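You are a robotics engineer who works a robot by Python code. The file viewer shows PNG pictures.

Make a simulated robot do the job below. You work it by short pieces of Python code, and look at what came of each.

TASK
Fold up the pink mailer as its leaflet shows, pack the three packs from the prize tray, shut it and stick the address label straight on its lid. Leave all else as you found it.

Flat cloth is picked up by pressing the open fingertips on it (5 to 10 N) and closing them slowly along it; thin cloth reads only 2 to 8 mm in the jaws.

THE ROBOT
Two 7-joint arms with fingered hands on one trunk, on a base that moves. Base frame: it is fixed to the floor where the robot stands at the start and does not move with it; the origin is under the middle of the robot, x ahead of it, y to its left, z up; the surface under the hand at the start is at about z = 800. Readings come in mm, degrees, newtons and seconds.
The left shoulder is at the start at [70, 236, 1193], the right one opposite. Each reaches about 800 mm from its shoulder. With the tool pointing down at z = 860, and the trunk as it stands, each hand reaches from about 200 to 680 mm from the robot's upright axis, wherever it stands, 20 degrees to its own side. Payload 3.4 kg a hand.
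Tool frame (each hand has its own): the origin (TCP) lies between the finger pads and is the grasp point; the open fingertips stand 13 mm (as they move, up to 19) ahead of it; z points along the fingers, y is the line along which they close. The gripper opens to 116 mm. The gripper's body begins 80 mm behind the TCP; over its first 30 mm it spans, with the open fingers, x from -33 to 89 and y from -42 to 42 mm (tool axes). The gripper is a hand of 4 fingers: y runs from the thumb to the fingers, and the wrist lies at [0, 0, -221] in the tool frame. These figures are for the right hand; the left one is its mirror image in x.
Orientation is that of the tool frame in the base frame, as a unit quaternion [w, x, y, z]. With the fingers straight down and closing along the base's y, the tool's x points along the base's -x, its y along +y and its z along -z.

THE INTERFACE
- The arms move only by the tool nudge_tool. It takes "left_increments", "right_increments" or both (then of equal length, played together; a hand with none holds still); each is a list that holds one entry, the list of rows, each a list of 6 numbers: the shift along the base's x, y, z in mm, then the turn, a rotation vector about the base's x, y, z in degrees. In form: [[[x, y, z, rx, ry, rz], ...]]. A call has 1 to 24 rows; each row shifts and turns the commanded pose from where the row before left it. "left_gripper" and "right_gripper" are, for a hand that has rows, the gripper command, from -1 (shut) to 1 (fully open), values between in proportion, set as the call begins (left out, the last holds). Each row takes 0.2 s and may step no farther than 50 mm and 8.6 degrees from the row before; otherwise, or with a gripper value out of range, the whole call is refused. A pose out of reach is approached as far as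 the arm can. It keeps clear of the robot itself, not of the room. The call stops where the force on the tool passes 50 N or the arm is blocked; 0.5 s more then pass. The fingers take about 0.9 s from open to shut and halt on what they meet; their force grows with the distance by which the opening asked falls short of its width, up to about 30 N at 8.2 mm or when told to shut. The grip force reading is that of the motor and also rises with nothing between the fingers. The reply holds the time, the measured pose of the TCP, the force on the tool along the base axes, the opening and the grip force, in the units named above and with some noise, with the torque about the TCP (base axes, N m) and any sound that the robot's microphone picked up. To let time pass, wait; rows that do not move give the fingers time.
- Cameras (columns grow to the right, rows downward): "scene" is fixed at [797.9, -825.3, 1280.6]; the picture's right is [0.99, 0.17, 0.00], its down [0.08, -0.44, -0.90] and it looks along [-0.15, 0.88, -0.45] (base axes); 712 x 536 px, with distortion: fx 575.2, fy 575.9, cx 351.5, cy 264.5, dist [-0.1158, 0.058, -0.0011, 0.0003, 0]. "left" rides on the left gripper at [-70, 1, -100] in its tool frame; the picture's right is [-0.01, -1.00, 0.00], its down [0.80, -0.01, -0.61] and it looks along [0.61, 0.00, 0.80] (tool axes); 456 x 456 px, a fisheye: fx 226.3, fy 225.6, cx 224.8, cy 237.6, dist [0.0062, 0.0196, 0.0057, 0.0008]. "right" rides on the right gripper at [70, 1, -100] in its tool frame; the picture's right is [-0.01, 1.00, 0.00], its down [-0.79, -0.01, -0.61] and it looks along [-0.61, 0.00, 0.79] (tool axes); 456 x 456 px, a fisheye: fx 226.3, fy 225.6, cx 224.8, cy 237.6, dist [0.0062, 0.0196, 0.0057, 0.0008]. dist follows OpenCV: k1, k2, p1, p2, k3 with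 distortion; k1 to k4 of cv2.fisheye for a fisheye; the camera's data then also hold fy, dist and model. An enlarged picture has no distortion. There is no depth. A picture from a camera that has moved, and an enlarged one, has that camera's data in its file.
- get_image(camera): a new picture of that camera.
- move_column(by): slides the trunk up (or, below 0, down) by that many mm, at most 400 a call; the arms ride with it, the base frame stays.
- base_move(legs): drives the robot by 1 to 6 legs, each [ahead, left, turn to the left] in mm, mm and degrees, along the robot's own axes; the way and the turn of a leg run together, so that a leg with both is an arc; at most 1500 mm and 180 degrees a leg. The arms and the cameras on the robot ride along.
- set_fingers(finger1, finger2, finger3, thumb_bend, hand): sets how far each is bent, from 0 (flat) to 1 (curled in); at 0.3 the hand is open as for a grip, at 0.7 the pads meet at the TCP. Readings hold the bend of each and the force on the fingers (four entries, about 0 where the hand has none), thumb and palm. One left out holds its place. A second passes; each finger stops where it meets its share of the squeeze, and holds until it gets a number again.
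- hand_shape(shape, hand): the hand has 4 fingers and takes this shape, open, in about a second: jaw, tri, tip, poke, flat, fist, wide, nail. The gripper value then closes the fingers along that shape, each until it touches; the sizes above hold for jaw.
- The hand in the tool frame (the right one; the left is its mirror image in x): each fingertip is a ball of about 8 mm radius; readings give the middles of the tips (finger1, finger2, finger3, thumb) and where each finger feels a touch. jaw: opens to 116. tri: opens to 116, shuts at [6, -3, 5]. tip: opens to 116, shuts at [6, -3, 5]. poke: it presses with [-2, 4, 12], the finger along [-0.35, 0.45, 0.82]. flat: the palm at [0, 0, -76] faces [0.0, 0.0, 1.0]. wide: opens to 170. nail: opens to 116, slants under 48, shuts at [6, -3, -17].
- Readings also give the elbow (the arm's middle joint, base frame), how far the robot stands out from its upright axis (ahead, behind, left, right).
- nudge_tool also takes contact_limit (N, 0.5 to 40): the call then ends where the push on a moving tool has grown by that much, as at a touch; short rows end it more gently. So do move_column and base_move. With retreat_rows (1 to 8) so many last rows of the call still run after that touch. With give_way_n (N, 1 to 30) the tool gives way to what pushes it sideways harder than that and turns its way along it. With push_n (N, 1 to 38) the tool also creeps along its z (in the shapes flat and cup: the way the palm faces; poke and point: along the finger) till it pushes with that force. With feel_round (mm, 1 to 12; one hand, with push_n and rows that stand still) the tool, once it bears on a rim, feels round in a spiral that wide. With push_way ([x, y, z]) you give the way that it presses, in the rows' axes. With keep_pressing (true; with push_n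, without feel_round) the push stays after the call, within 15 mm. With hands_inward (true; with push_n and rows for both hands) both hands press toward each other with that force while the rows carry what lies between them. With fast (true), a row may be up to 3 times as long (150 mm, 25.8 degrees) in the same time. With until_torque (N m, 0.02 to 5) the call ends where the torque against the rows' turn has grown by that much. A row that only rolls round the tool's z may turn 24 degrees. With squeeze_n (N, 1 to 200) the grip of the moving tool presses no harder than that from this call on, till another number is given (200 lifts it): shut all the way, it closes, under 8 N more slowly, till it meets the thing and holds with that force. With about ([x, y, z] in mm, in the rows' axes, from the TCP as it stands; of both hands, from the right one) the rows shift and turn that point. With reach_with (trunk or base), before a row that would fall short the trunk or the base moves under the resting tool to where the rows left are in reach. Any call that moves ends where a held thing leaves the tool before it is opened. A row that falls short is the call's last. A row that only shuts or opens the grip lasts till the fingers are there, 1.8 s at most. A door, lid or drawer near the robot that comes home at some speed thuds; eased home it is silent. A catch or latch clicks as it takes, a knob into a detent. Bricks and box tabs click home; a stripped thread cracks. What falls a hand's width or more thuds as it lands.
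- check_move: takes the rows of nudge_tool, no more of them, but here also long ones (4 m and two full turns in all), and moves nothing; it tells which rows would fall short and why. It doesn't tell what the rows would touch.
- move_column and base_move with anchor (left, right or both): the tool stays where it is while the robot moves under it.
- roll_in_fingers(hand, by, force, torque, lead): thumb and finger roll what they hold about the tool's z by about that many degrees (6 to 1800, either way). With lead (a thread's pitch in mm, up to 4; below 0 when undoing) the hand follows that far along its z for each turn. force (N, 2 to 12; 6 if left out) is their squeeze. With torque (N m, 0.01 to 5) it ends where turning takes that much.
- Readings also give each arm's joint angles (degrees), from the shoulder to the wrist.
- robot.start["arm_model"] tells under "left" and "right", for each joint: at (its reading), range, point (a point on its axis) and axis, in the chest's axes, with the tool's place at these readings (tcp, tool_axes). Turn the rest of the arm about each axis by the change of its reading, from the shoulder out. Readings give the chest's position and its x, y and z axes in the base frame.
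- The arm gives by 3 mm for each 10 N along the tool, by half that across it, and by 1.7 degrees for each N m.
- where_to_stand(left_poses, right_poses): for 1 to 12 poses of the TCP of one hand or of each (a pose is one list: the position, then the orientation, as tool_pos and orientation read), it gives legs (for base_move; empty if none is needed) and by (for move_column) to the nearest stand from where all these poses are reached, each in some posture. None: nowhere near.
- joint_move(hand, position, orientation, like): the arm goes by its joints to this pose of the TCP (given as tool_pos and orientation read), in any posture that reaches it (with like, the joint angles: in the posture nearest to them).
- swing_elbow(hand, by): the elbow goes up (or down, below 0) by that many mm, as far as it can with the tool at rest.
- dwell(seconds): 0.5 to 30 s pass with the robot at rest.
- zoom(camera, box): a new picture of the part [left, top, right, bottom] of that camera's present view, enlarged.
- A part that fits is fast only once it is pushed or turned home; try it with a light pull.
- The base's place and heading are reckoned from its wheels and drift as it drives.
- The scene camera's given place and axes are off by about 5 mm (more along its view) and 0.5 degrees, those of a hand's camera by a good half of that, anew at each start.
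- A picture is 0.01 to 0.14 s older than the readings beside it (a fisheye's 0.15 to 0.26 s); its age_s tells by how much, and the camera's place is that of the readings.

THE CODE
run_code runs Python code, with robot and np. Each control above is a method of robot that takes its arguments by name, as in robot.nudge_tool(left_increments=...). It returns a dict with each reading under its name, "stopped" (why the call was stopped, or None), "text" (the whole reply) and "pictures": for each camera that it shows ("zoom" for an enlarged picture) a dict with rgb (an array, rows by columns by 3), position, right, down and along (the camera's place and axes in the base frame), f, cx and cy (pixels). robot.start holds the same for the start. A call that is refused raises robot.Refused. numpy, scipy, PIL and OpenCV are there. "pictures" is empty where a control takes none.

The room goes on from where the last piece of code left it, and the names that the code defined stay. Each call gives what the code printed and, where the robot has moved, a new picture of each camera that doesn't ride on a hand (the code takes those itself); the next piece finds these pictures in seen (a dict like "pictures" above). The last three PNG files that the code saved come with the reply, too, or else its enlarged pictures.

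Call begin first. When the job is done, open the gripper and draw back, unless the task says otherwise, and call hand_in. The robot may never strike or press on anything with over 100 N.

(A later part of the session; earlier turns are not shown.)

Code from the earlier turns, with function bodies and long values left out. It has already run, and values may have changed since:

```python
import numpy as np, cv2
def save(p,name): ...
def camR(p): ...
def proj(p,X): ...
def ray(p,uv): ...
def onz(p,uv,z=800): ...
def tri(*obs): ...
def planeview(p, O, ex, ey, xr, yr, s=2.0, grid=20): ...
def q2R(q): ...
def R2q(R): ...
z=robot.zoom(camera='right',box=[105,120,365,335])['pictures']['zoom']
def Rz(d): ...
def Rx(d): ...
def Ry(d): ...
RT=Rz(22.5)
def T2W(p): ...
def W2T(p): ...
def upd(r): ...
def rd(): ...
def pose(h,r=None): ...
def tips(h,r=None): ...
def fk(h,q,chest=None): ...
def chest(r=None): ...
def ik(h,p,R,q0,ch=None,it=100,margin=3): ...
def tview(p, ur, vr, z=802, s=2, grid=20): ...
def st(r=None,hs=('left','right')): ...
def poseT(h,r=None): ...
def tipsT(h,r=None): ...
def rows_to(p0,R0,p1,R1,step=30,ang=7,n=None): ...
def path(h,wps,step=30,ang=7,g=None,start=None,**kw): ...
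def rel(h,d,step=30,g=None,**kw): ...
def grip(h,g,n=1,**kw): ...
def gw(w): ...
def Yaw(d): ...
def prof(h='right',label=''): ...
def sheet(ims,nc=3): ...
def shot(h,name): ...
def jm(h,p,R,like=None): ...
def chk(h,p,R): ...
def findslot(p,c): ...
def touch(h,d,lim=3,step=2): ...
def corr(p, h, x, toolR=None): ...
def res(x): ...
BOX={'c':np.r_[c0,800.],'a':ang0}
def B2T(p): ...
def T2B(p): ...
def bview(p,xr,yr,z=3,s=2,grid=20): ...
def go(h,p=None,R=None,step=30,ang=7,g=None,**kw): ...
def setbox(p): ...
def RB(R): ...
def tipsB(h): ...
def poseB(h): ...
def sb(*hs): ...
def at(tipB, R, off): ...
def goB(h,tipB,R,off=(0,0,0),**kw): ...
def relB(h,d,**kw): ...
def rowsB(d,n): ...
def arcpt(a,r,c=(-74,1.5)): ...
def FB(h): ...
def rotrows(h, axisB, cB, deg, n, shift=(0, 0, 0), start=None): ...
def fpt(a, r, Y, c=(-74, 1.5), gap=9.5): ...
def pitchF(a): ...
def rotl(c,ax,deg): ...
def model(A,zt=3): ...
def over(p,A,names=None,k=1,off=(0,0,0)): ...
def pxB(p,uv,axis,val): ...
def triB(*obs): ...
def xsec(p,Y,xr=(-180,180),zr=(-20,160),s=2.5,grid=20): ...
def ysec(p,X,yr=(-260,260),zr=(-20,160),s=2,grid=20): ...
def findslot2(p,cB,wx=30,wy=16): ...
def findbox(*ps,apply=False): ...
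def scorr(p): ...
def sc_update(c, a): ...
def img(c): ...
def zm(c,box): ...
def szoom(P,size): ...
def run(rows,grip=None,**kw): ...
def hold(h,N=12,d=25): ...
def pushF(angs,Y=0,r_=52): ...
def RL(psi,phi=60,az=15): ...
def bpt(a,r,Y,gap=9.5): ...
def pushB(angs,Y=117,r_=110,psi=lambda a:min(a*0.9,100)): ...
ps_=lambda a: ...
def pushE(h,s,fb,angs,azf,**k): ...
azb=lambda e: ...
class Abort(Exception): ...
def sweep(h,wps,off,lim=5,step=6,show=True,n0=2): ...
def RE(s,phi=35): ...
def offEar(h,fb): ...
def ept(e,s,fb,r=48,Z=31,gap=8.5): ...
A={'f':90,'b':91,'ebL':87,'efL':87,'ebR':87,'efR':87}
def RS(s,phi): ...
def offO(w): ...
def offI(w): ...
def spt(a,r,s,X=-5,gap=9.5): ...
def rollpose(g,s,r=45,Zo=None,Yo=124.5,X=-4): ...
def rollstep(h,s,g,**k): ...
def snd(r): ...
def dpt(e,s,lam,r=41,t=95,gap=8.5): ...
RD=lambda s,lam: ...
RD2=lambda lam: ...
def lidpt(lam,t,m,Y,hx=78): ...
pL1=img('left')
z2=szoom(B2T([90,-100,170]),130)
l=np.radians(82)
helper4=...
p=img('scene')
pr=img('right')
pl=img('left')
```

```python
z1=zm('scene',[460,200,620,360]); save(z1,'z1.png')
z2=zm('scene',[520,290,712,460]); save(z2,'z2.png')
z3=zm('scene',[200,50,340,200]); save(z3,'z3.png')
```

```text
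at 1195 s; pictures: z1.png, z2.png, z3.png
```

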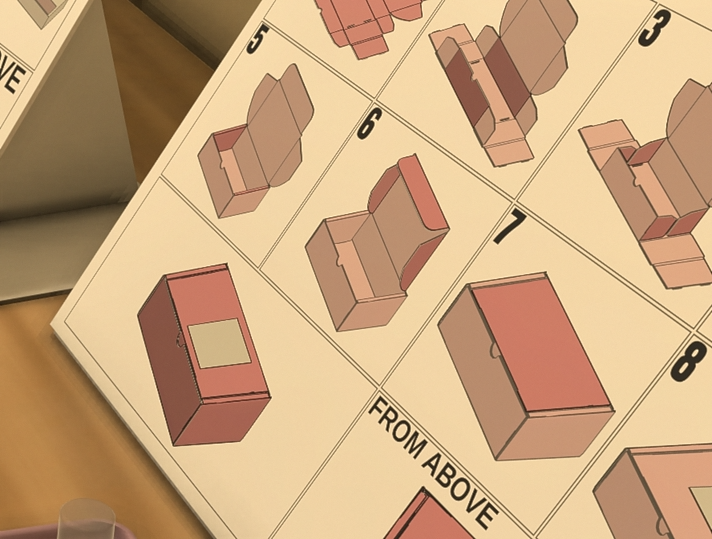

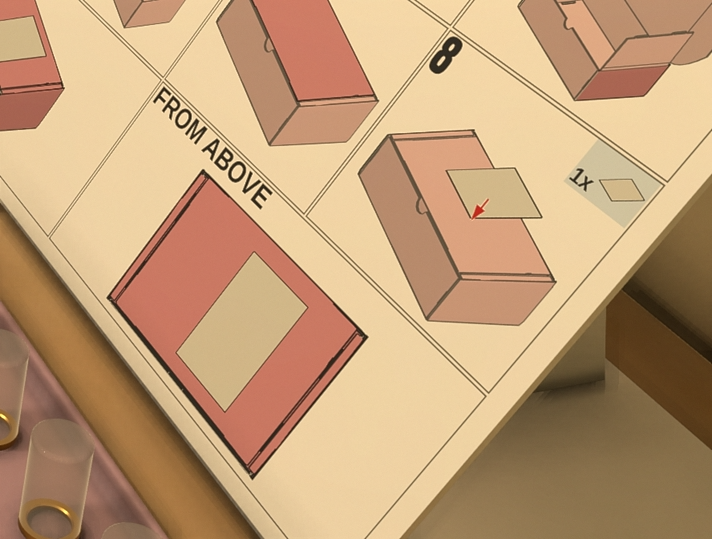

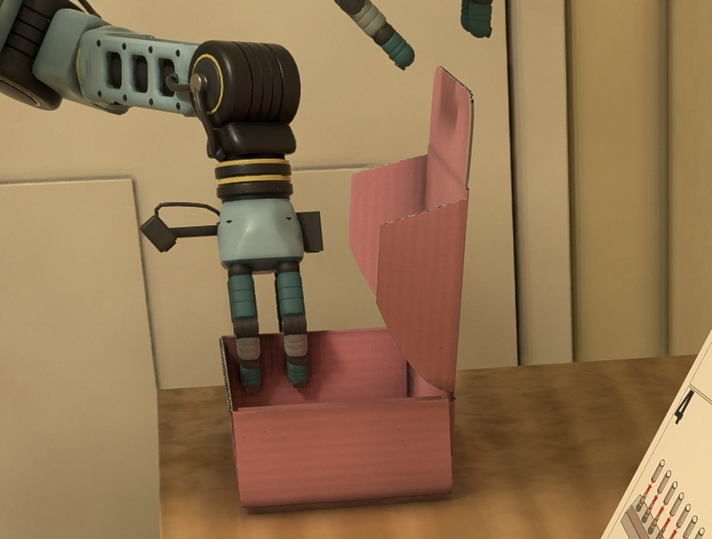

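```python
def tuckpt(lam,t,r,Y=-40,H=(80,69.5)):
    a=np.radians(lam); b=np.radians(lam+t)
    return np.array([H[0]+145*np.cos(a)+r*np.cos(b),Y,H[1]+145*np.sin(a)+r*np.sin(b)])
RP=lambda p: Ry(-p)@Yaw(90)
print(tuckpt(82.5,0,44))
r=goB('right',tuckpt(82.5,0,44),RP(14),off=(0,0,5),step=10,contact_limit=3)
print(r['stopped']); sb('right')
p=img('right'); save(p,'r.png')
save(zm('scene',[220,30,350,160]),'z.png')
```

```text
[104.7 -40.  256.9]
None
R B [103.5 -40.1 258.9] z [ 25   0 -97] F [-0.4  0.2 -0.3] w 39.7 ff [0.0, 0.0, 0.1, 0.0, 0.0] tips [[78, -59, 248], [78, -21, 247], [132, -21, 262], [132, -58, 261]]
at 1198 s; pictures: scene, r.png, z.png
```

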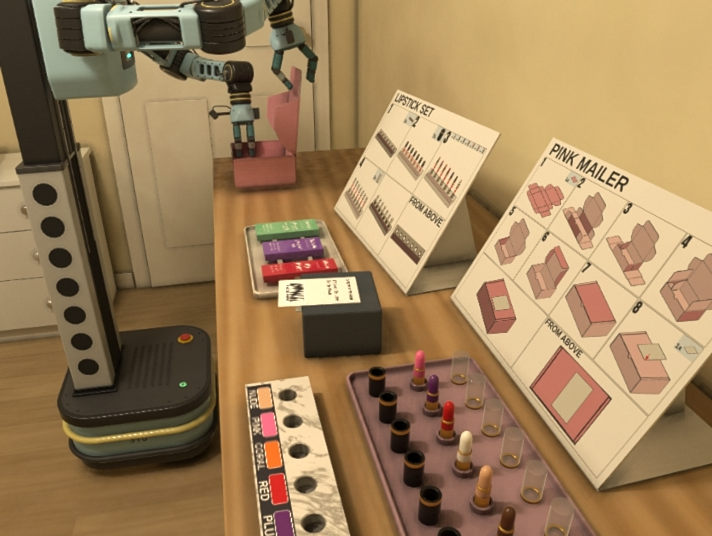

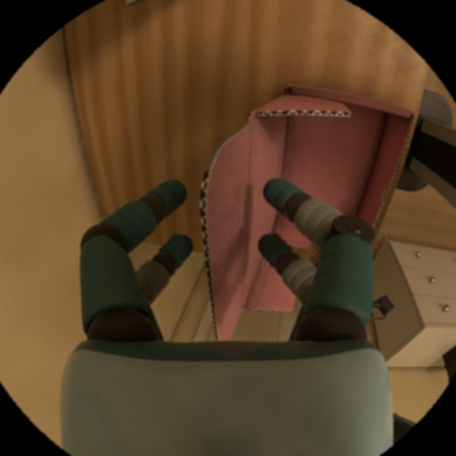

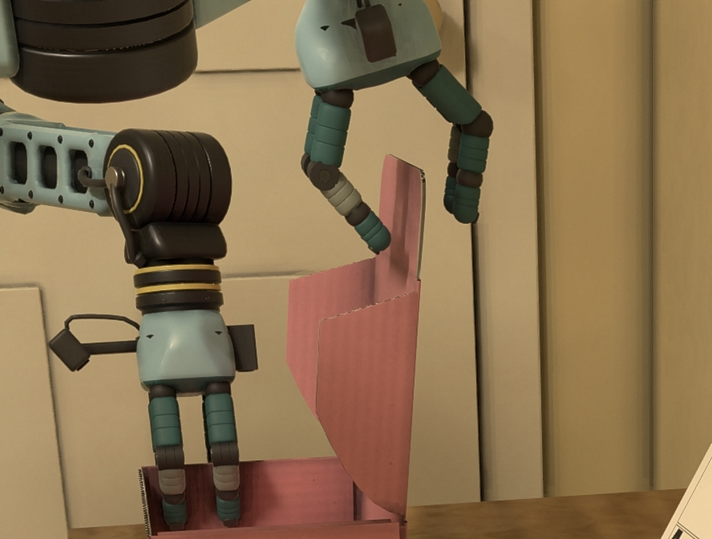

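```python
r=grip('right',-1,n=4,squeeze_n=25); sb('right')
r=sweep('right',[('t0',tuckpt(82.5,0,44),RP(20)),('t10',tuckpt(82,10,44),RP(29)),('t22',tuckpt(80,22,44),RP(37))],(0,0,5),lim=10,step=5)
sb('left','right')
save(zm('scene',[200,30,350,180]),'z.png')
```

```text
R B [103.1 -39.7 258.4] z [ 24   0 -97] F [-1.1  1.3 -0.2] w 0.1 ff [22.3, 23.2, 21.6, 0.1, 22.7] tips [[98, -59, 253], [97, -21, 253], [110, -21, 257], [110, -58, 256]]
t0 F [-2.6  2.9 -2.3] at [104.5 -39.8 256.3] ff [23.2, 24.5, 21.9, 0.0, 23.5] 
t10 F [-2.5  1.1 -3.2] at [ 98.  -38.8 257.4] ff [24.5, 27.2, 23.1, 0.1, 26.0] 
t22 F [-2.1  1.5 -2.1] at [ 96.8 -40.1 256. ] ff [23.2, 30.4, 24.5, 0.0, 26.2] 
L B [-35.5 113.4  40.5] z [  1 -25 -97] F [ 2.4 -2.1  1.9] w 6.7 ff [13.2, 15.5, 14.4, 0.0, 12.4] tips [[-55, 103, 38], [-16, 102, 40], [-17, 121, 33], [-54, 121, 34]]
R B [ 93.8 -40.1 260. ] z [ 60   0 -80] F [-2.1  1.5 -2.1] w 0.0 ff [23.2, 30.4, 24.5, 0.0, 26.2] tips [[91, -59, 253], [91, -21, 253], [102, -22, 262], [102, -58, 261]]
at 1205 s; pictures: scene, z.png
```

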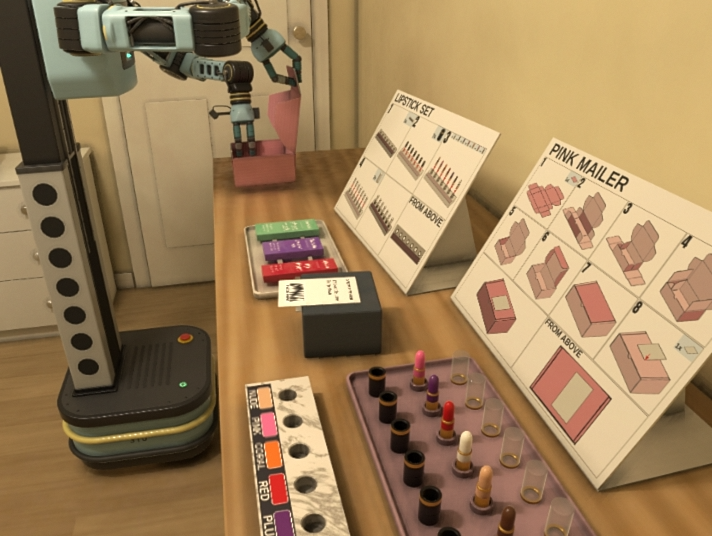

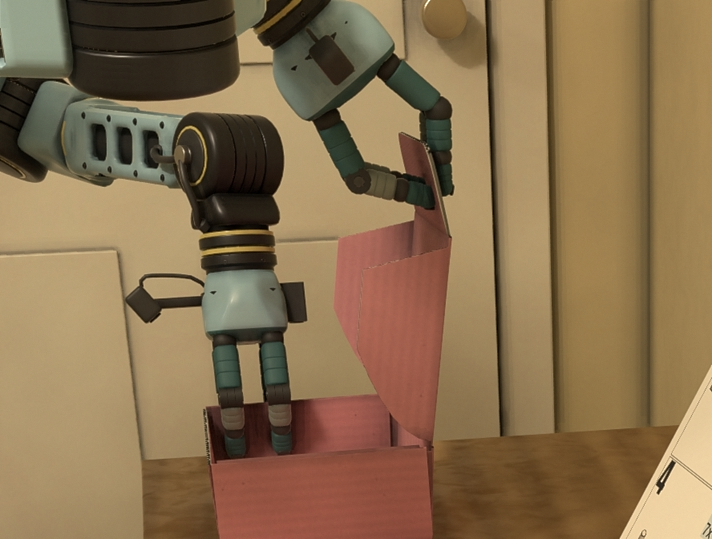

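```python
print(chk('right',B2T(tuckpt(66,97,44)),RB()@RP(65)) if callable(RB) else chk('right',B2T(tuckpt(66,97,44)),RB@RP(65)))
r=sweep('right',[('t40',tuckpt(77,40,44),RP(43)),('t55',tuckpt(73,55,44),RP(48)),('t70',tuckpt(70,70,44),RP(54))],(0,0,5),lim=10,step=5)
sb('left','right'); st(['right'])
save(zm('scene',[200,30,350,180]),'z.png')
```

```text
Traceback (most recent call last):
  File "code99", line 1, in <module>
    print(chk('right',B2T(tuckpt(66,97,44)),RB()@RP(65)) if callable(RB) else chk('right',B2T(tuckpt(66,97,44)),RB@RP(65)))
                                            ~~^^
TypeError: RB() missing 1 required positional argument: 'R'
at 1205 s; pictures: none, as the robot has not moved
```

```python
print(chk('right',B2T(tuckpt(66,97,44)),RB(RP(65))))
r=sweep('right',[('t40',tuckpt(77,40,44),RP(43)),('t55',tuckpt(73,55,44),RP(48)),('t70',tuckpt(70,70,44),RP(54))],(0,0,5),lim=10,step=5)
sb('left','right'); st(['right'])
save(zm('scene',[200,30,350,180]),'z.png')
```

```text
every row is in reach
right fingertips at the last pose, as now bent (base frame): [[408.0, 581.0, 1008.0], [394.0, 616.0, 1008.0], [399.0, 619.0, 1020.0], [413.0, 584.0, 1020.0]]
t40 F [-1.7 -1.7  2.4] at [ 91.5 -39.4 252. ] ff [21.3, 30.0, 24.9, 0.1, 25.9] 
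t55 F [-0.  -5.6  9.2] at [ 94.1 -40.8 245.3] ff [18.5, 29.7, 24.6, 0.0, 26.7] 
Traceback (most recent call last):
  File "code100", line 2, in <module>
    r=sweep('right',[('t40',tuckpt(77,40,44),RP(43)),('t55',tuckpt(73,55,44),RP(48)),('t70',tuckpt(70,70,44),RP(54))],(0,0,5),lim=10,step=5)
  File "code55", line 8, in sweep
    if np.linalg.norm(F)>lim: raise Abort('force %s at %s'%(F,lab))
                              ^^^^^^^^^^^^^^^^^^^^^^^^^^^^^^^^^^^^^
Abort: force [-0.  -5.6  9.2] at t55
at 1208 s; pictures: scene
```

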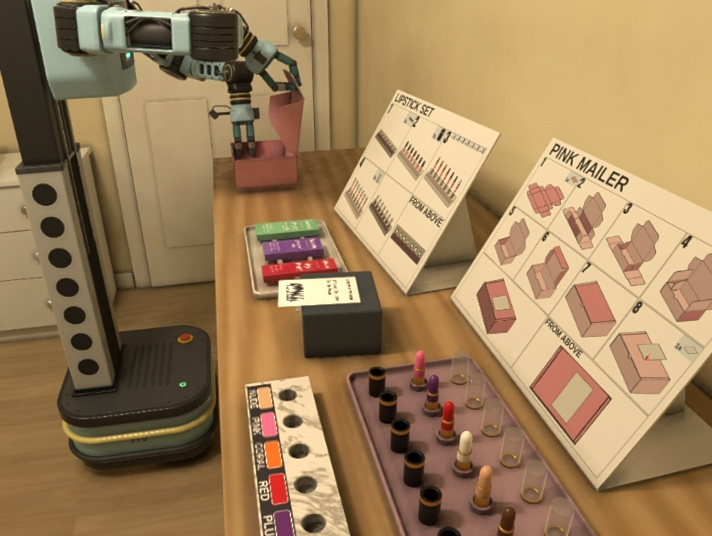

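```python
rd(); sb('left','right'); st(['right'])
z=zm('scene',[215,40,335,160]); save(z,'z.png')
save(xsec(z,-100,xr=(-20,180),zr=(50,290),s=3),'x.png')
save(img('right'),'r.png')
```

```text
L B [-36.5 113.   40.2] z [  0 -25 -97] F [ 0.6  3.  -0.1] w 6.8 ff [14.2, 12.3, 16.6, 0.0, 12.5] tips [[-55, 102, 39], [-18, 102, 40], [-17, 121, 33], [-55, 121, 34]]
R B [ 90.3 -40.8 248.5] z [ 75   0 -66] F [-0.9 -5.6  9.6] w 1.3 ff [18.4, 29.6, 24.6, 0.0, 26.6] tips [[90, -59, 242], [89, -22, 242], [97, -22, 252], [98, -59, 252]]
Traceback (most recent call last):
  File "code101", line 1, in <module>
    rd(); sb('left','right'); st(['right'])
                              ~~^^^^^^^^^^^
TypeError: list indices must be integers or slices, not str
at 1209 s; pictures: scene
```

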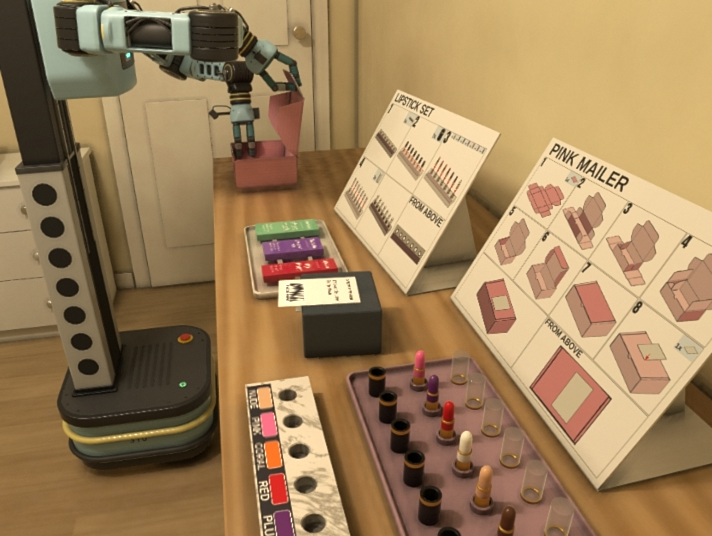

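```python
st(hs=['right'])
z=zm('scene',[215,40,335,160]); save(z,'z.png')
save(xsec(z,-100,xr=(-20,180),zr=(50,290),s=3),'x.png')
save(img('right'),'r.png')
```

```text
R T [ 592.9  399.1 1048.5] z [ 75   0 -66] y [-66   0 -75] F [-0.9 -5.6  9.6] w 1.3 ff [18.4, 29.6, 24.6, 0.0, 26.6, 0.1] q [ 86  28 -89 120  38 -92 -90]
  >> None ['left_touch: [[-19.0, 5.8, 2.7], [19.5, 6.8, 1.9], [19.4, -4.2, 6.1], [-18.1, -4.6, 5.3]]', 'right_touch: [[18.0, 0.4, 4.4], [-19.7, 1.5, 5.3], [-17.9, -3.5, 1.9], [18.2, -3.7, 1.6]]']
at 1209 s; pictures: z.png, x.png, r.png
```

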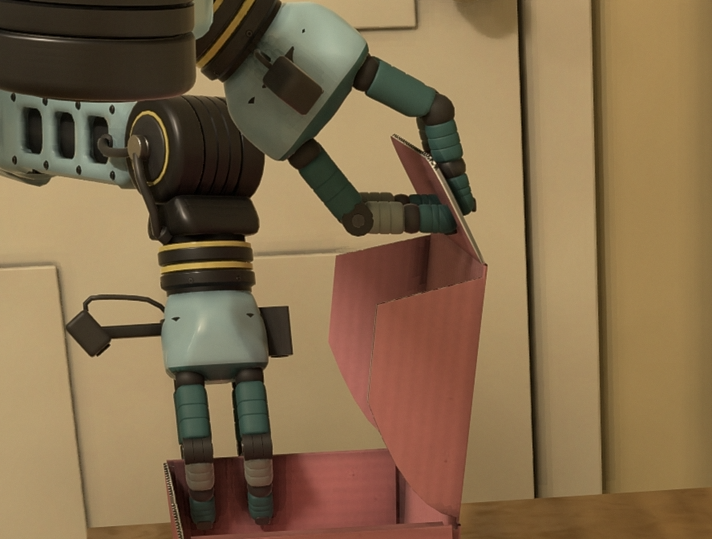

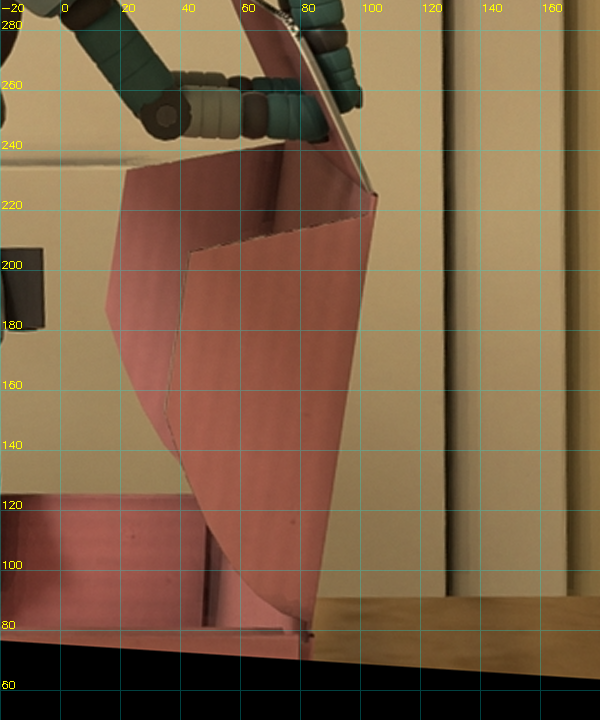

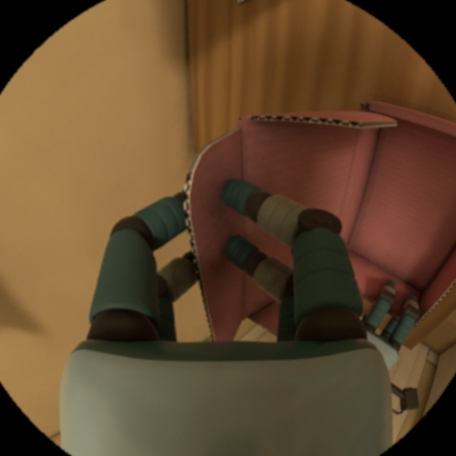

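```python
for i in range(5):
    r=relB('right',(0,-2,0)); rd(); print(FB('right').round(1),FB('left').round(1))
    if FB('right')[1]>-0.8: break
z=zm('scene',[200,60,340,200]); save(z,'z.png')
save(xsec(z,-104,xr=(-100,160),zr=(-10,290),s=2.5),'x.png')
sb('left','right')
```

```text
[ 0.3 -4.5  6.7] [ 1.9  2.7 -0.3]
[-1.4 -2.7  4.2] [0.9 1.8 0.3]
[-0.8 -0.3  2.2] [0.3 1.7 0.8]
L B [-36.3 113.3  40.2] z [  0 -25 -97] F [0.3 1.7 0.8] w 6.8 ff [14.2, 13.5, 16.0, 0.1, 12.8] tips [[-55, 102, 39], [-17, 102, 39], [-18, 122, 34], [-55, 121, 34]]
R B [ 91.4 -45.8 247. ] z [ 74   1 -67] F [-0.8 -0.3  2.2] w 1.5 ff [22.5, 28.9, 24.8, 0.1, 26.0] tips [[90, -65, 240], [90, -27, 240], [99, -28, 251], [99, -65, 250]]
at 1212 s; pictures: scene, z.png, x.png
```

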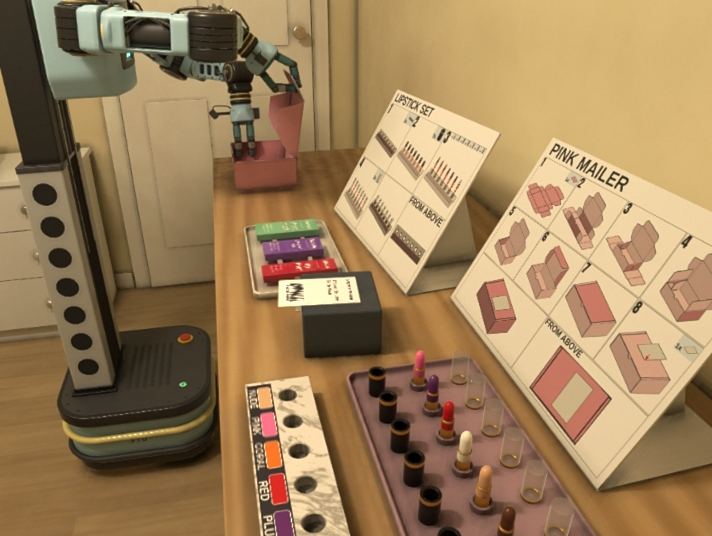

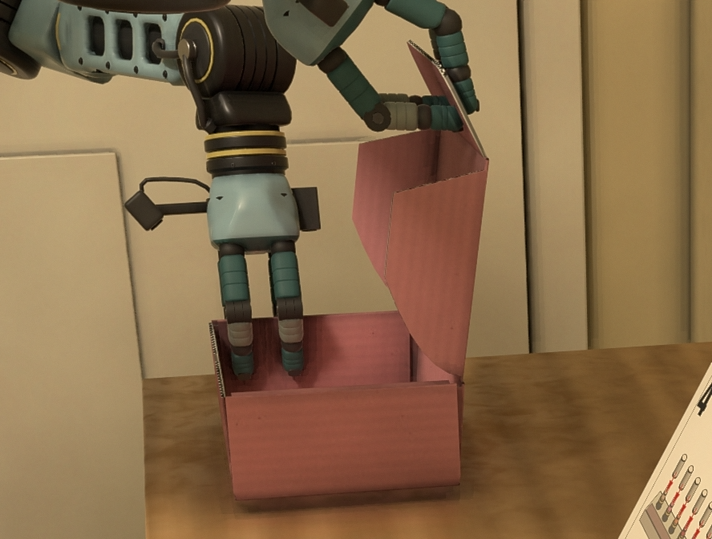

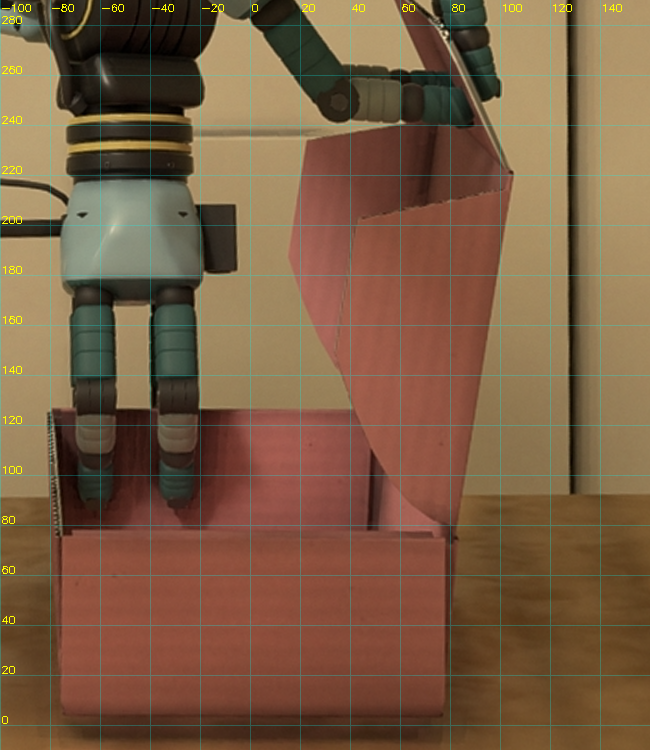

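```python
print(chk('right',B2T(tuckpt(70,97,26,Y=-50)),RB(RP(80))))
for i in range(5):
    r=relB('right',(0,-1.5,-1)); rd(); print(FB('right').round(1),FB('left').round(1))
z=zm('scene',[200,60,340,200]); 
save(xsec(z,-104,xr=(-100,160),zr=(-10,290),s=2.5),'x.png')
sb('left','right')
```

```text
every row is in reach
right fingertips at the last pose, as now bent (base frame): [[422.0, 576.0, 1003.0], [407.0, 610.0, 1003.0], [410.0, 612.0, 1016.0], [424.0, 576.0, 1016.0]]
[-1.3  0.3  2.4] [1.6 0.9 0.3]
[-1.1 -1.   3.3] [1.1 1.6 0.4]
[-0.9 -0.7  3.5] [1.9 0.6 0.3]
[-0.5  0.3  1.4] [1.3 0.4 1.3]
[-1.1  0.4  2.2] [1.4 0.3 0.5]
L B [-36.3 113.   40.2] z [  0 -25 -97] F [1.4 0.3 0.5] w 6.9 ff [14.6, 14.0, 15.6, 0.0, 13.6] tips [[-55, 102, 39], [-17, 102, 39], [-17, 121, 34], [-54, 121, 34]]
R B [ 91.6 -54.  241.7] z [ 74   1 -67] F [-1.1  0.4  2.2] w 1.6 ff [23.7, 27.9, 26.0, 0.1, 25.2] tips [[90, -72, 234], [90, -35, 235], [99, -36, 245], [100, -73, 244]]
at 1217 s; pictures: scene, x.png
```

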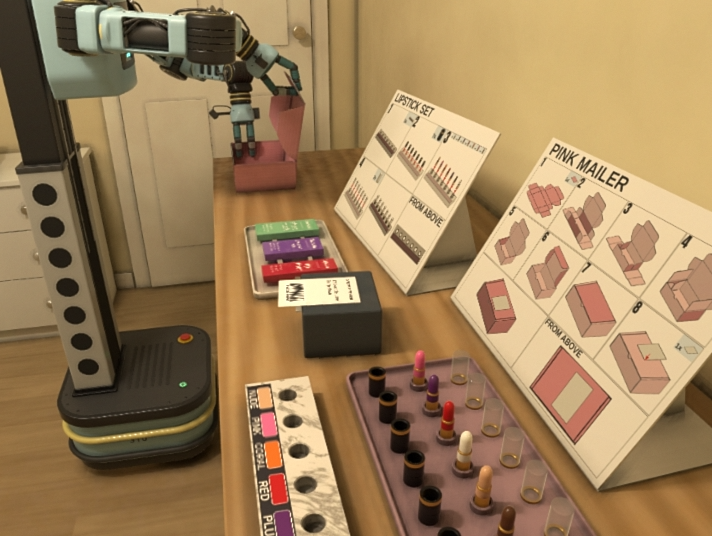

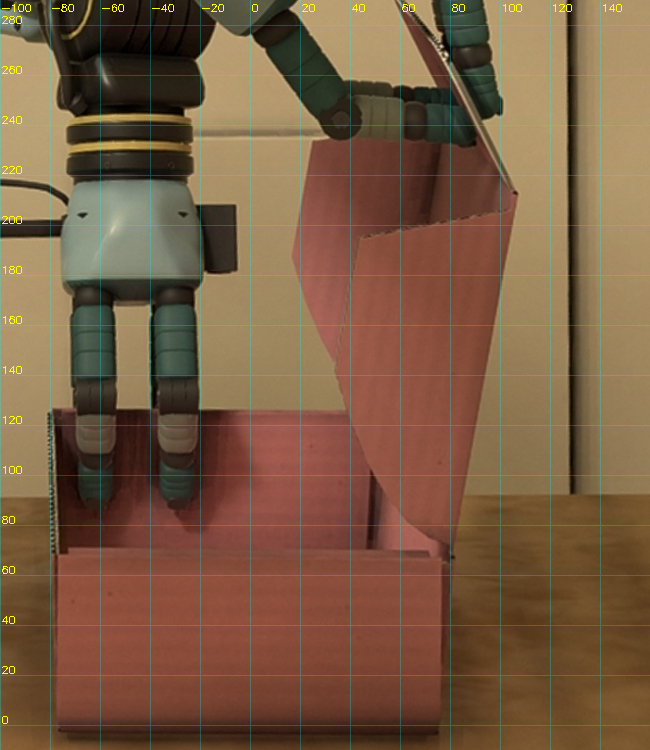

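```python
print(tuckpt(80,35,29,Y=-54))
r=sweep('right',[('t50',tuckpt(78,50,29,Y=-54),RP(58)),('t65',tuckpt(75,65,29,Y=-54),RP(66))],(0,0,5),lim=10,step=4)
z=zm('scene',[200,60,340,200]); 
save(xsec(z,-104,xr=(-100,160),zr=(-10,290),s=2.5),'x.png')
sb('left','right'); st(hs=['right'])
```

```text
[ 92.9 -54.  238.6]
t50 F [-1.2 -1.3  3.8] at [ 90.8 -53.5 232.8] ff [23.0, 27.1, 26.1, 0.1, 25.5] 
t65 F [-1.4  0.5  3.2] at [ 95.8 -55.6 230.1] ff [23.5, 26.1, 25.7, 0.0, 25.1] 
L B [-36.2 112.9  40.3] z [  0 -26 -97] F [ 2.  -0.1  1.1] w 6.9 ff [14.7, 14.3, 15.4, 0.1, 13.3] tips [[-55, 102, 39], [-17, 102, 39], [-17, 120, 34], [-54, 121, 35]]
R B [ 91.3 -55.6 232.2] z [ 91   0 -41] F [-1.4  0.5  3.2] w 1.3 ff [23.5, 26.1, 25.7, 0.0, 25.1] tips [[92, -74, 225], [91, -37, 225], [97, -37, 237], [96, -74, 237]]
R T [ 593.9  384.3 1032.2] z [ 91   0 -41] y [-41   0 -91] F [-1.4  0.5  3.2] w 1.3 ff [23.5, 26.1, 25.7, 0.0, 25.1, 0.0] q [  84   30 -102  126   12  -93  -79]
  >> None ['left_touch: [[-18.7, 6.0, 2.7], [18.7, 6.0, 2.6], [19.0, -4.6, 5.4], [-18.5, -4.6, 4.4]]', 'right_touch: [[18.2, 3.6, 6.3], [-19.1, 2.1, 5.6], [-18.8, -2.2, 2.5], [17.9, -2.6, 1.5]]']
at 1220 s; pictures: scene, x.png
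```

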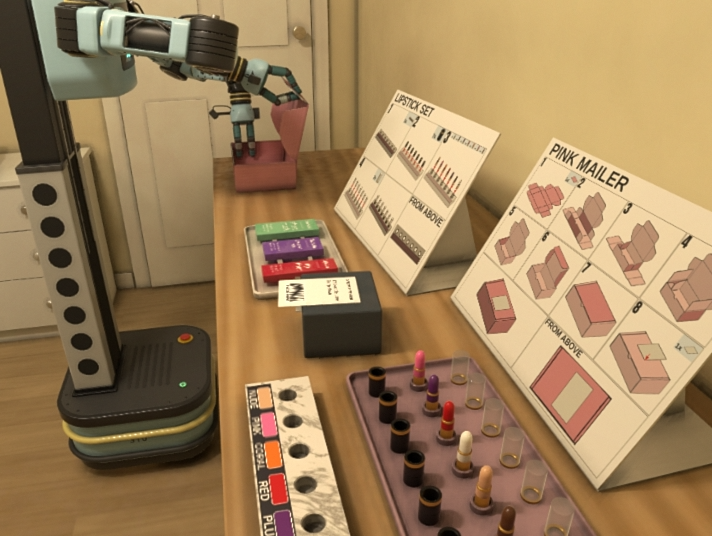

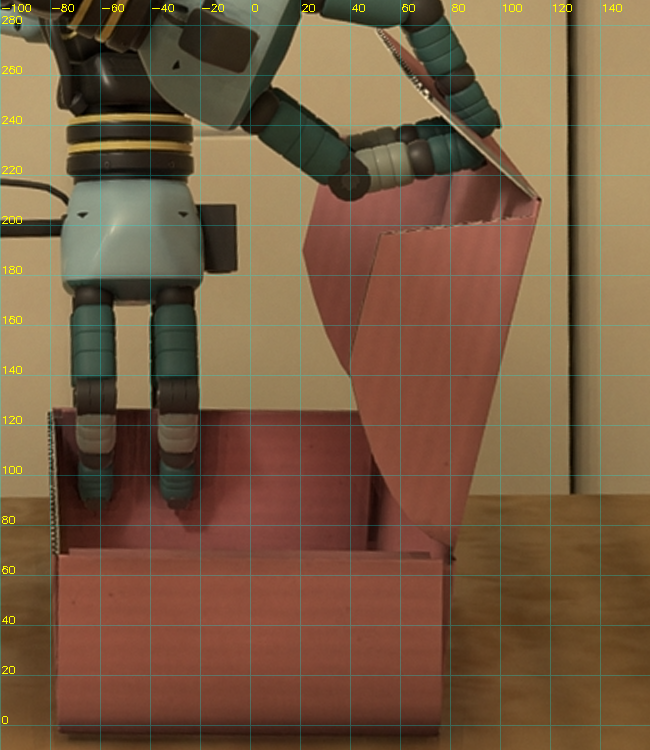

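```python
r=sweep('right',[('t82',tuckpt(73,82,29,Y=-55),RP(75)),('t99',tuckpt(70,99,29,Y=-55),RP(84))],(0,0,5),lim=10,step=4)
z=zm('scene',[200,60,340,200]); 
save(xsec(z,-104,xr=(-100,160),zr=(-10,290),s=2.5),'x.png')
sb('left','right'); st(hs=['right'])
```

```text
t82 F [-2.7  0.1  2.3] at [ 96.6 -55.2 219.1] ff [23.5, 24.6, 25.6, 0.0, 24.5] 
t99 F [-2.5 -0.7  2.2] at [102.8 -55.4 211.4] ff [23.0, 23.1, 25.1, 0.0, 24.0] 
L B [-36.1 113.1  40.6] z [  0 -26 -97] F [1.1 1.  1.3] w 6.8 ff [14.7, 13.3, 14.9, 0.0, 13.9] tips [[-55, 102, 39], [-16, 102, 40], [-17, 121, 35], [-55, 120, 34]]
R B [ 97.9 -55.4 211.9] z [ 99   0 -11] F [-2.5 -0.7  2.2] w 2.2 ff [23.0, 23.1, 25.1, 0.0, 24.0] tips [[101, -74, 204], [101, -36, 204], [102, -37, 217], [101, -75, 217]]
R T [ 600.4  384.5 1011.9] z [ 99   0 -11] y [-11   0 -99] F [-2.5 -0.7  2.2] w 2.2 ff [23.0, 23.1, 25.1, 0.0, 24.0, 0.0] q [  79   25 -115  119  -15  -98  -69]
  >> None ['left_touch: [[-19.5, 6.9, 2.9], [19.0, 6.0, 3.6], [19.7, -3.4, 4.8], [-19.2, -4.3, 4.7]]', 'right_touch: [[18.6, 2.5, 4.7], [-18.5, 2.9, 3.9], [-19.3, -2.0, 1.8], [18.5, 0.4, 1.6]]']
at 1224 s; pictures: scene, x.png
```

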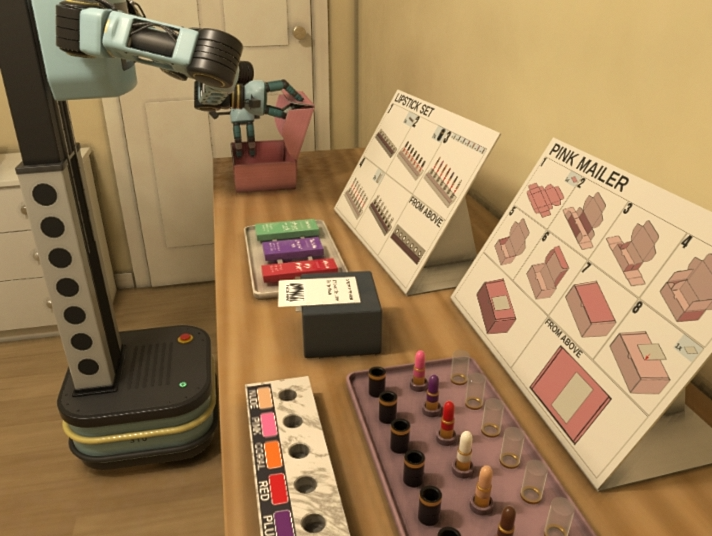

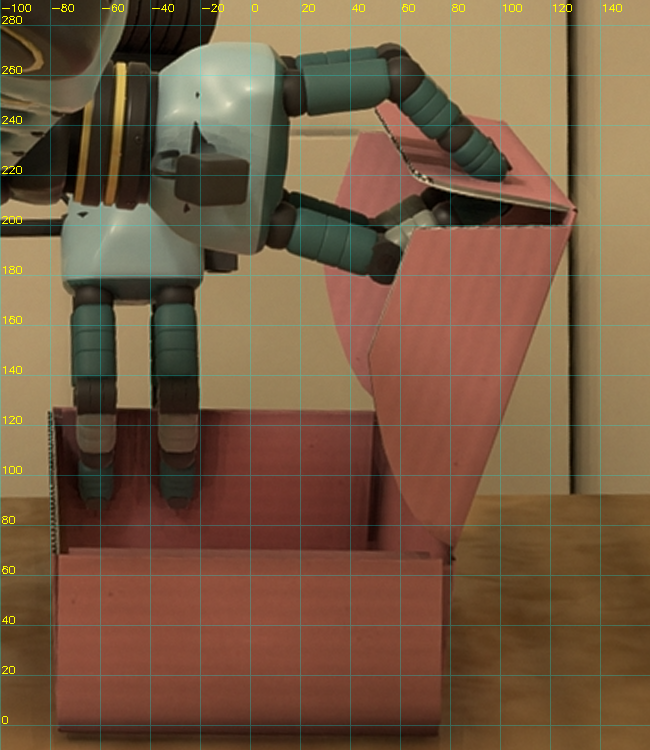

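```python
r=sweep('right',[('t85',tuckpt(75,85,28,Y=-55),RP(72)),('t68',tuckpt(80,69,28,Y=-55),RP(60))],(0,0,5),lim=10,step=4)
r=grip('right',gw(36),n=4,squeeze_n=200); sb('right')
d=-np.array([np.sin(np.radians(60)),0,-np.cos(np.radians(60))])
r=relB('right',d*70,step=10); 
rd(); sb('left','right')
z=zm('scene',[200,60,340,200]); 
save(xsec(z,-104,xr=(-100,160),zr=(-10,290),s=2.5),'x.png')
```

```text
t85 F [-1.3 -0.6  1.2] at [ 92.  -53.4 217.9] ff [24.1, 22.1, 22.8, 0.1, 24.7] 
t68 F [-0.5  0.3 -1.9] at [ 78.3 -54.5 227.8] ff [25.1, 21.5, 21.4, 0.0, 24.1] 
R B [ 74.1 -54.8 230.5] z [ 87  -1 -50] F [-0.4 -0.  -0.4] w 37.2 ff [0.0, 0.1, 0.1, 0.1, 0.1] tips [[65, -74, 206], [67, -36, 205], [90, -36, 251], [90, -73, 251]]
L B [-36.1 112.3  39.6] z [  0 -25 -97] F [0.2 0.3 0.3] w 6.5 ff [12.3, 14.5, 14.6, 0.0, 12.4] tips [[-55, 101, 38], [-17, 101, 39], [-17, 120, 34], [-54, 121, 33]]
R B [ 16.1 -55.3 264.6] z [ 87  -1 -50] F [ 1.   0.2 -1.1] w 37.2 ff [0.1, 0.0, 0.1, 0.1, 0.0] tips [[7, -75, 240], [9, -36, 239], [32, -36, 285], [32, -74, 285]]
at 1232 s; pictures: scene, x.png
```

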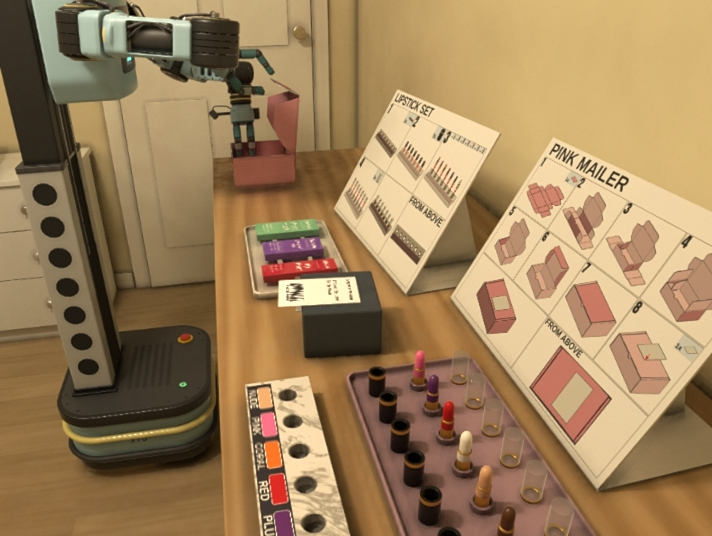

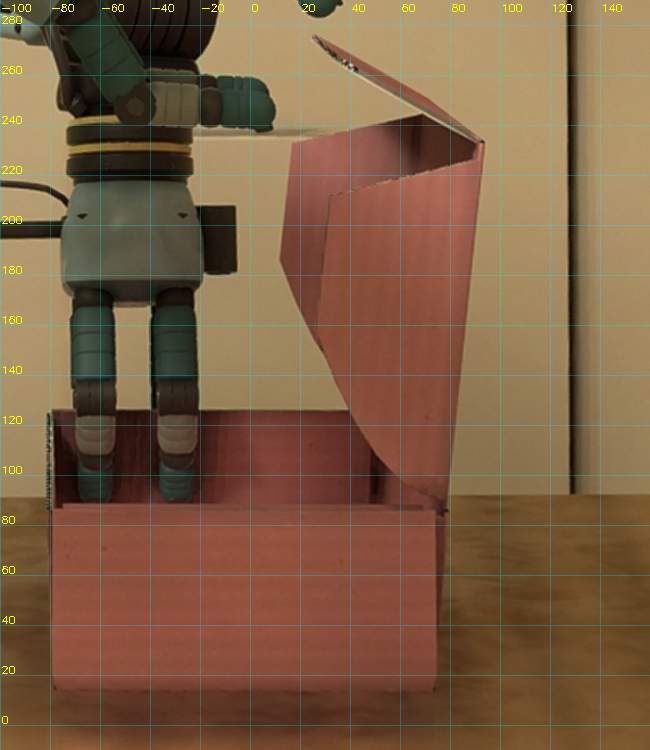

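```python
r=relB('right',(-40,-60,30),step=15)
r=goB('left',(-36,112,39.5),RS(1,4),step=5,ang=2); rd(); sb('left')
z=zm('scene',[200,60,340,200]); 
save(xsec(z,-104,xr=(-100,160),zr=(-10,290),s=2),'x.png')
r=grip('left',gw(30),n=5,squeeze_n=200); sb('left')
z=zm('scene',[200,60,340,200]); 
save(xsec(z,-104,xr=(-100,160),zr=(-10,290),s=2),'x2.png')
```

```text
SHORT: ['right hand out of reach, approached as far as the arm can: row 3 (row 3: joint 4 at its end (1 is at the shoulder); short by 12.0 mm and 0.0 degrees)']
L B [-36.9 112.8  40.9] z [   0   -7 -100] F [0.9 0.7 0.8] w 6.5 ff [12.8, 13.8, 14.2, 0.1, 12.5] tips [[-56, 103, 39], [-19, 102, 39], [-17, 123, 35], [-55, 123, 36]]
L B [-36.9 112.8  41. ] z [   0   -8 -100] F [-0.6 -0.3  0.4] w 29.3 ff [0.1, 0.0, 0.0, 0.1, 0.1] tips [[-55, 89, 38], [-18, 89, 38], [-18, 135, 35], [-55, 136, 34]]
at 1238 s; pictures: scene, x.png, x2.png
```

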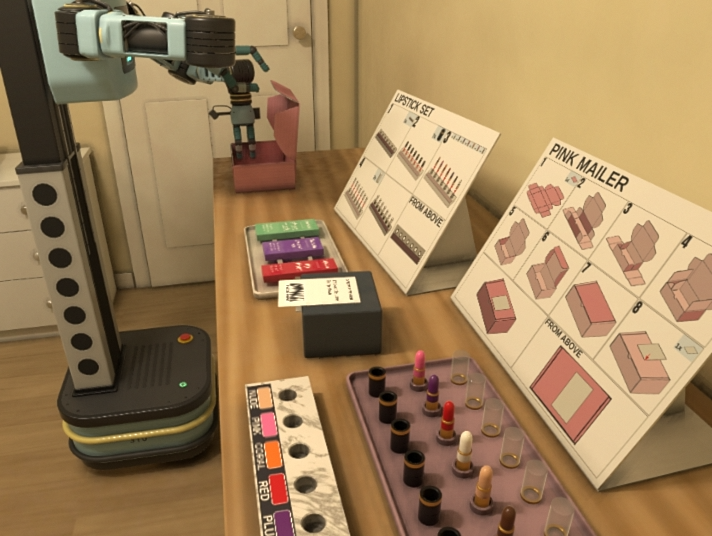

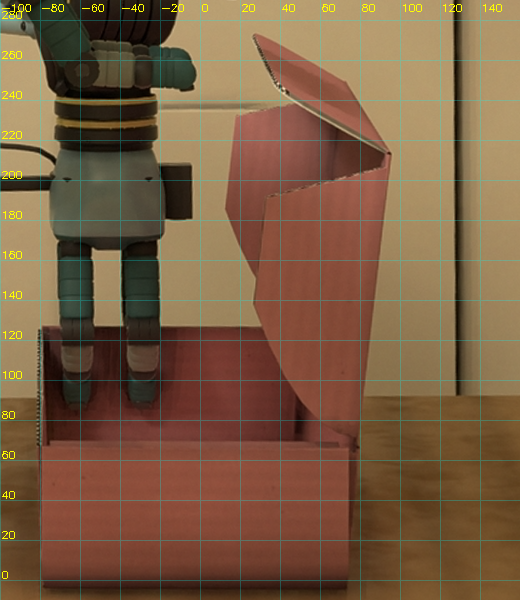

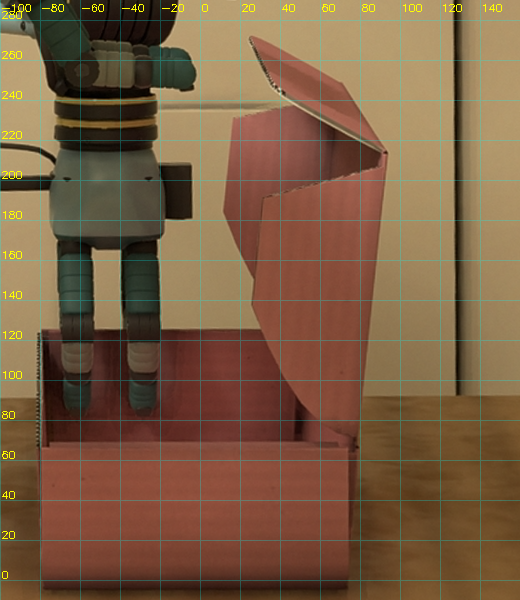

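```python
r=relB('left',(0,0,70),step=15)
r=goB('left',(-40,215,150),Yaw(0),step=25); 
print(chk('right',np.array([500,-60,1000]),Yaw(0)))
st()
print(chk('right',np.array([525,-175,830]),Yaw(0)))
```

```text
right hand would fall short: row 1 (row 1: joint 4 at its end (1 is at the shoulder); short by 422.0 mm and 101.0 degrees; another posture of the arm reaches the last pose; with reach_with the robot looks for a place from which the rows are in reach)
right fingertips at the last pose, as now bent (base frame): [[459.0, 152.0, 995.0], [494.0, 167.0, 995.0], [514.0, 119.0, 996.0], [479.0, 105.0, 996.0]]
L T [464.  654.6 948. ] z [   0   -1 -100] y [  0 100  -1] F [-0.4 -0.1  0.1] w 29.2 ff [0.0, 0.0, 0.1, 0.0, 0.0, 0.0] q [  60   64  -64  127 -101   96  -30]
R T [ 503.1  365.  1075.8] z [ 87  -2 -50] y [-50   0 -87] F [-0.4  0.1  0. ] w 37.2 ff [0.1, 0.0, 0.1, 0.0, 0.0, 0.0] q [  86   32  -91  144   27 -110  -79]
right hand would fall short: row 1 (row 1: joint 4 at its end (1 is at the shoulder); short by 589.0 mm and 103.0 degrees; another posture of the arm reaches the last pose; with reach_with the robot looks for a place from which the rows are in reach)
right fingertips at the last pose, as now bent (base frame): [[526.0, 56.0, 825.0], [561.0, 70.0, 825.0], [581.0, 22.0, 826.0], [546.0, 8.0, 826.0]]
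at 1245 s; pictures: scene
```

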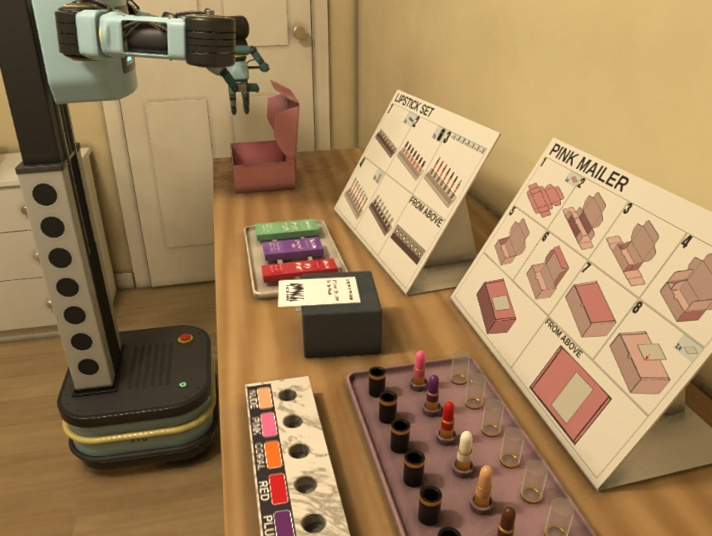

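```python
r=go('right',np.array([500,350,1090]),RP(35),step=20,ang=5); st(hs=['right'])
r=go('right',np.array([500,260,1070]),RP(5),step=20,ang=5); st(hs=['right'])
print(chk('right',np.array([500,-60,1000]),Yaw(0)))
```

```text
R T [ 500.   349.8 1090.7] z [ 57   0 -82] y [-82   0 -57] F [-0.6  0.  -0.4] w 37.2 ff [0.1, 0.0, 0.1, 0.1, 0.1, 0.1] q [  90   38  -74  135   65 -104  -90]
R T [ 500.9  261.1 1070.5] z [   9    1 -100] y [-100    0   -9] F [-0.5  0.4 -0.1] w 37.2 ff [0.1, 0.0, 0.1, 0.0, 0.0, 0.0] q [  85   50  -68  119   91 -105 -113]
every row is in reach
right fingertips at the last pose, as now bent (base frame): [[458.0, 152.0, 993.0], [493.0, 167.0, 993.0], [513.0, 118.0, 994.0], [479.0, 104.0, 994.0]]
at 1249 s; pictures: scene
```

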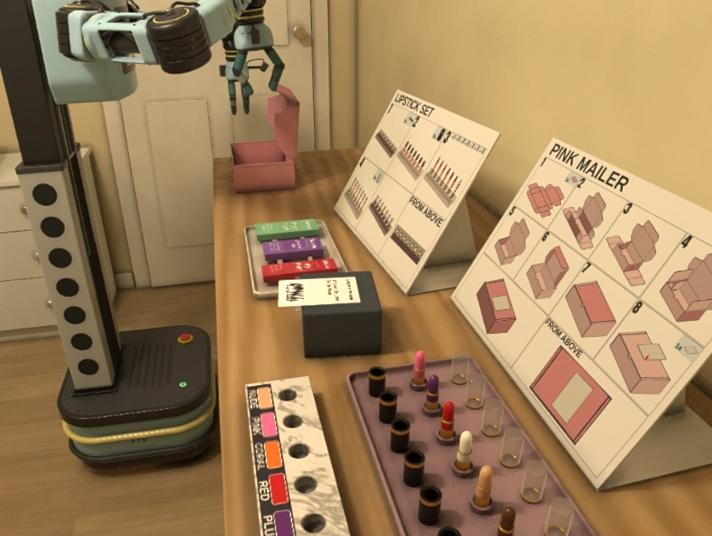

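```python
r=go('right',np.array([480,100,1010]),Yaw(30),step=30,ang=7,g=1)
r=go('right',np.array([500,-20,950]),Yaw(0),step=30,ang=7); rd(); st(hs=['right'])
pa=img('right'); save(pa,'a.png')
r=go('right',np.array([500,-140,950]),Yaw(0),step=30,ang=7); rd(); st(hs=['right'])
pb=img('right'); save(pb,'b.png')
zs=zm('scene',[235,205,355,300]); save(zs,'z.png')
```

```text
R T [495.5 -22.  948.9] z [   0    0 -100] y [  0 100   0] F [ 0.  -0.2  0.3] w 115.2 ff [0.1, 0.0, 0.0, 0.0, 0.0, 0.0] q [ 68  87 -72 103  88 -86 -74]
R T [ 503.5 -138.8  948.5] z [   0    0 -100] y [  0 100   0] F [ 0.2 -0.1  0.3] w 115.2 ff [0.0, 0.0, 0.0, 0.1, 0.0, 0.0] q [ 67  84 -70  78  88 -86 -97]
at 1256 s; pictures: scene, a.png, b.png, z.png
```

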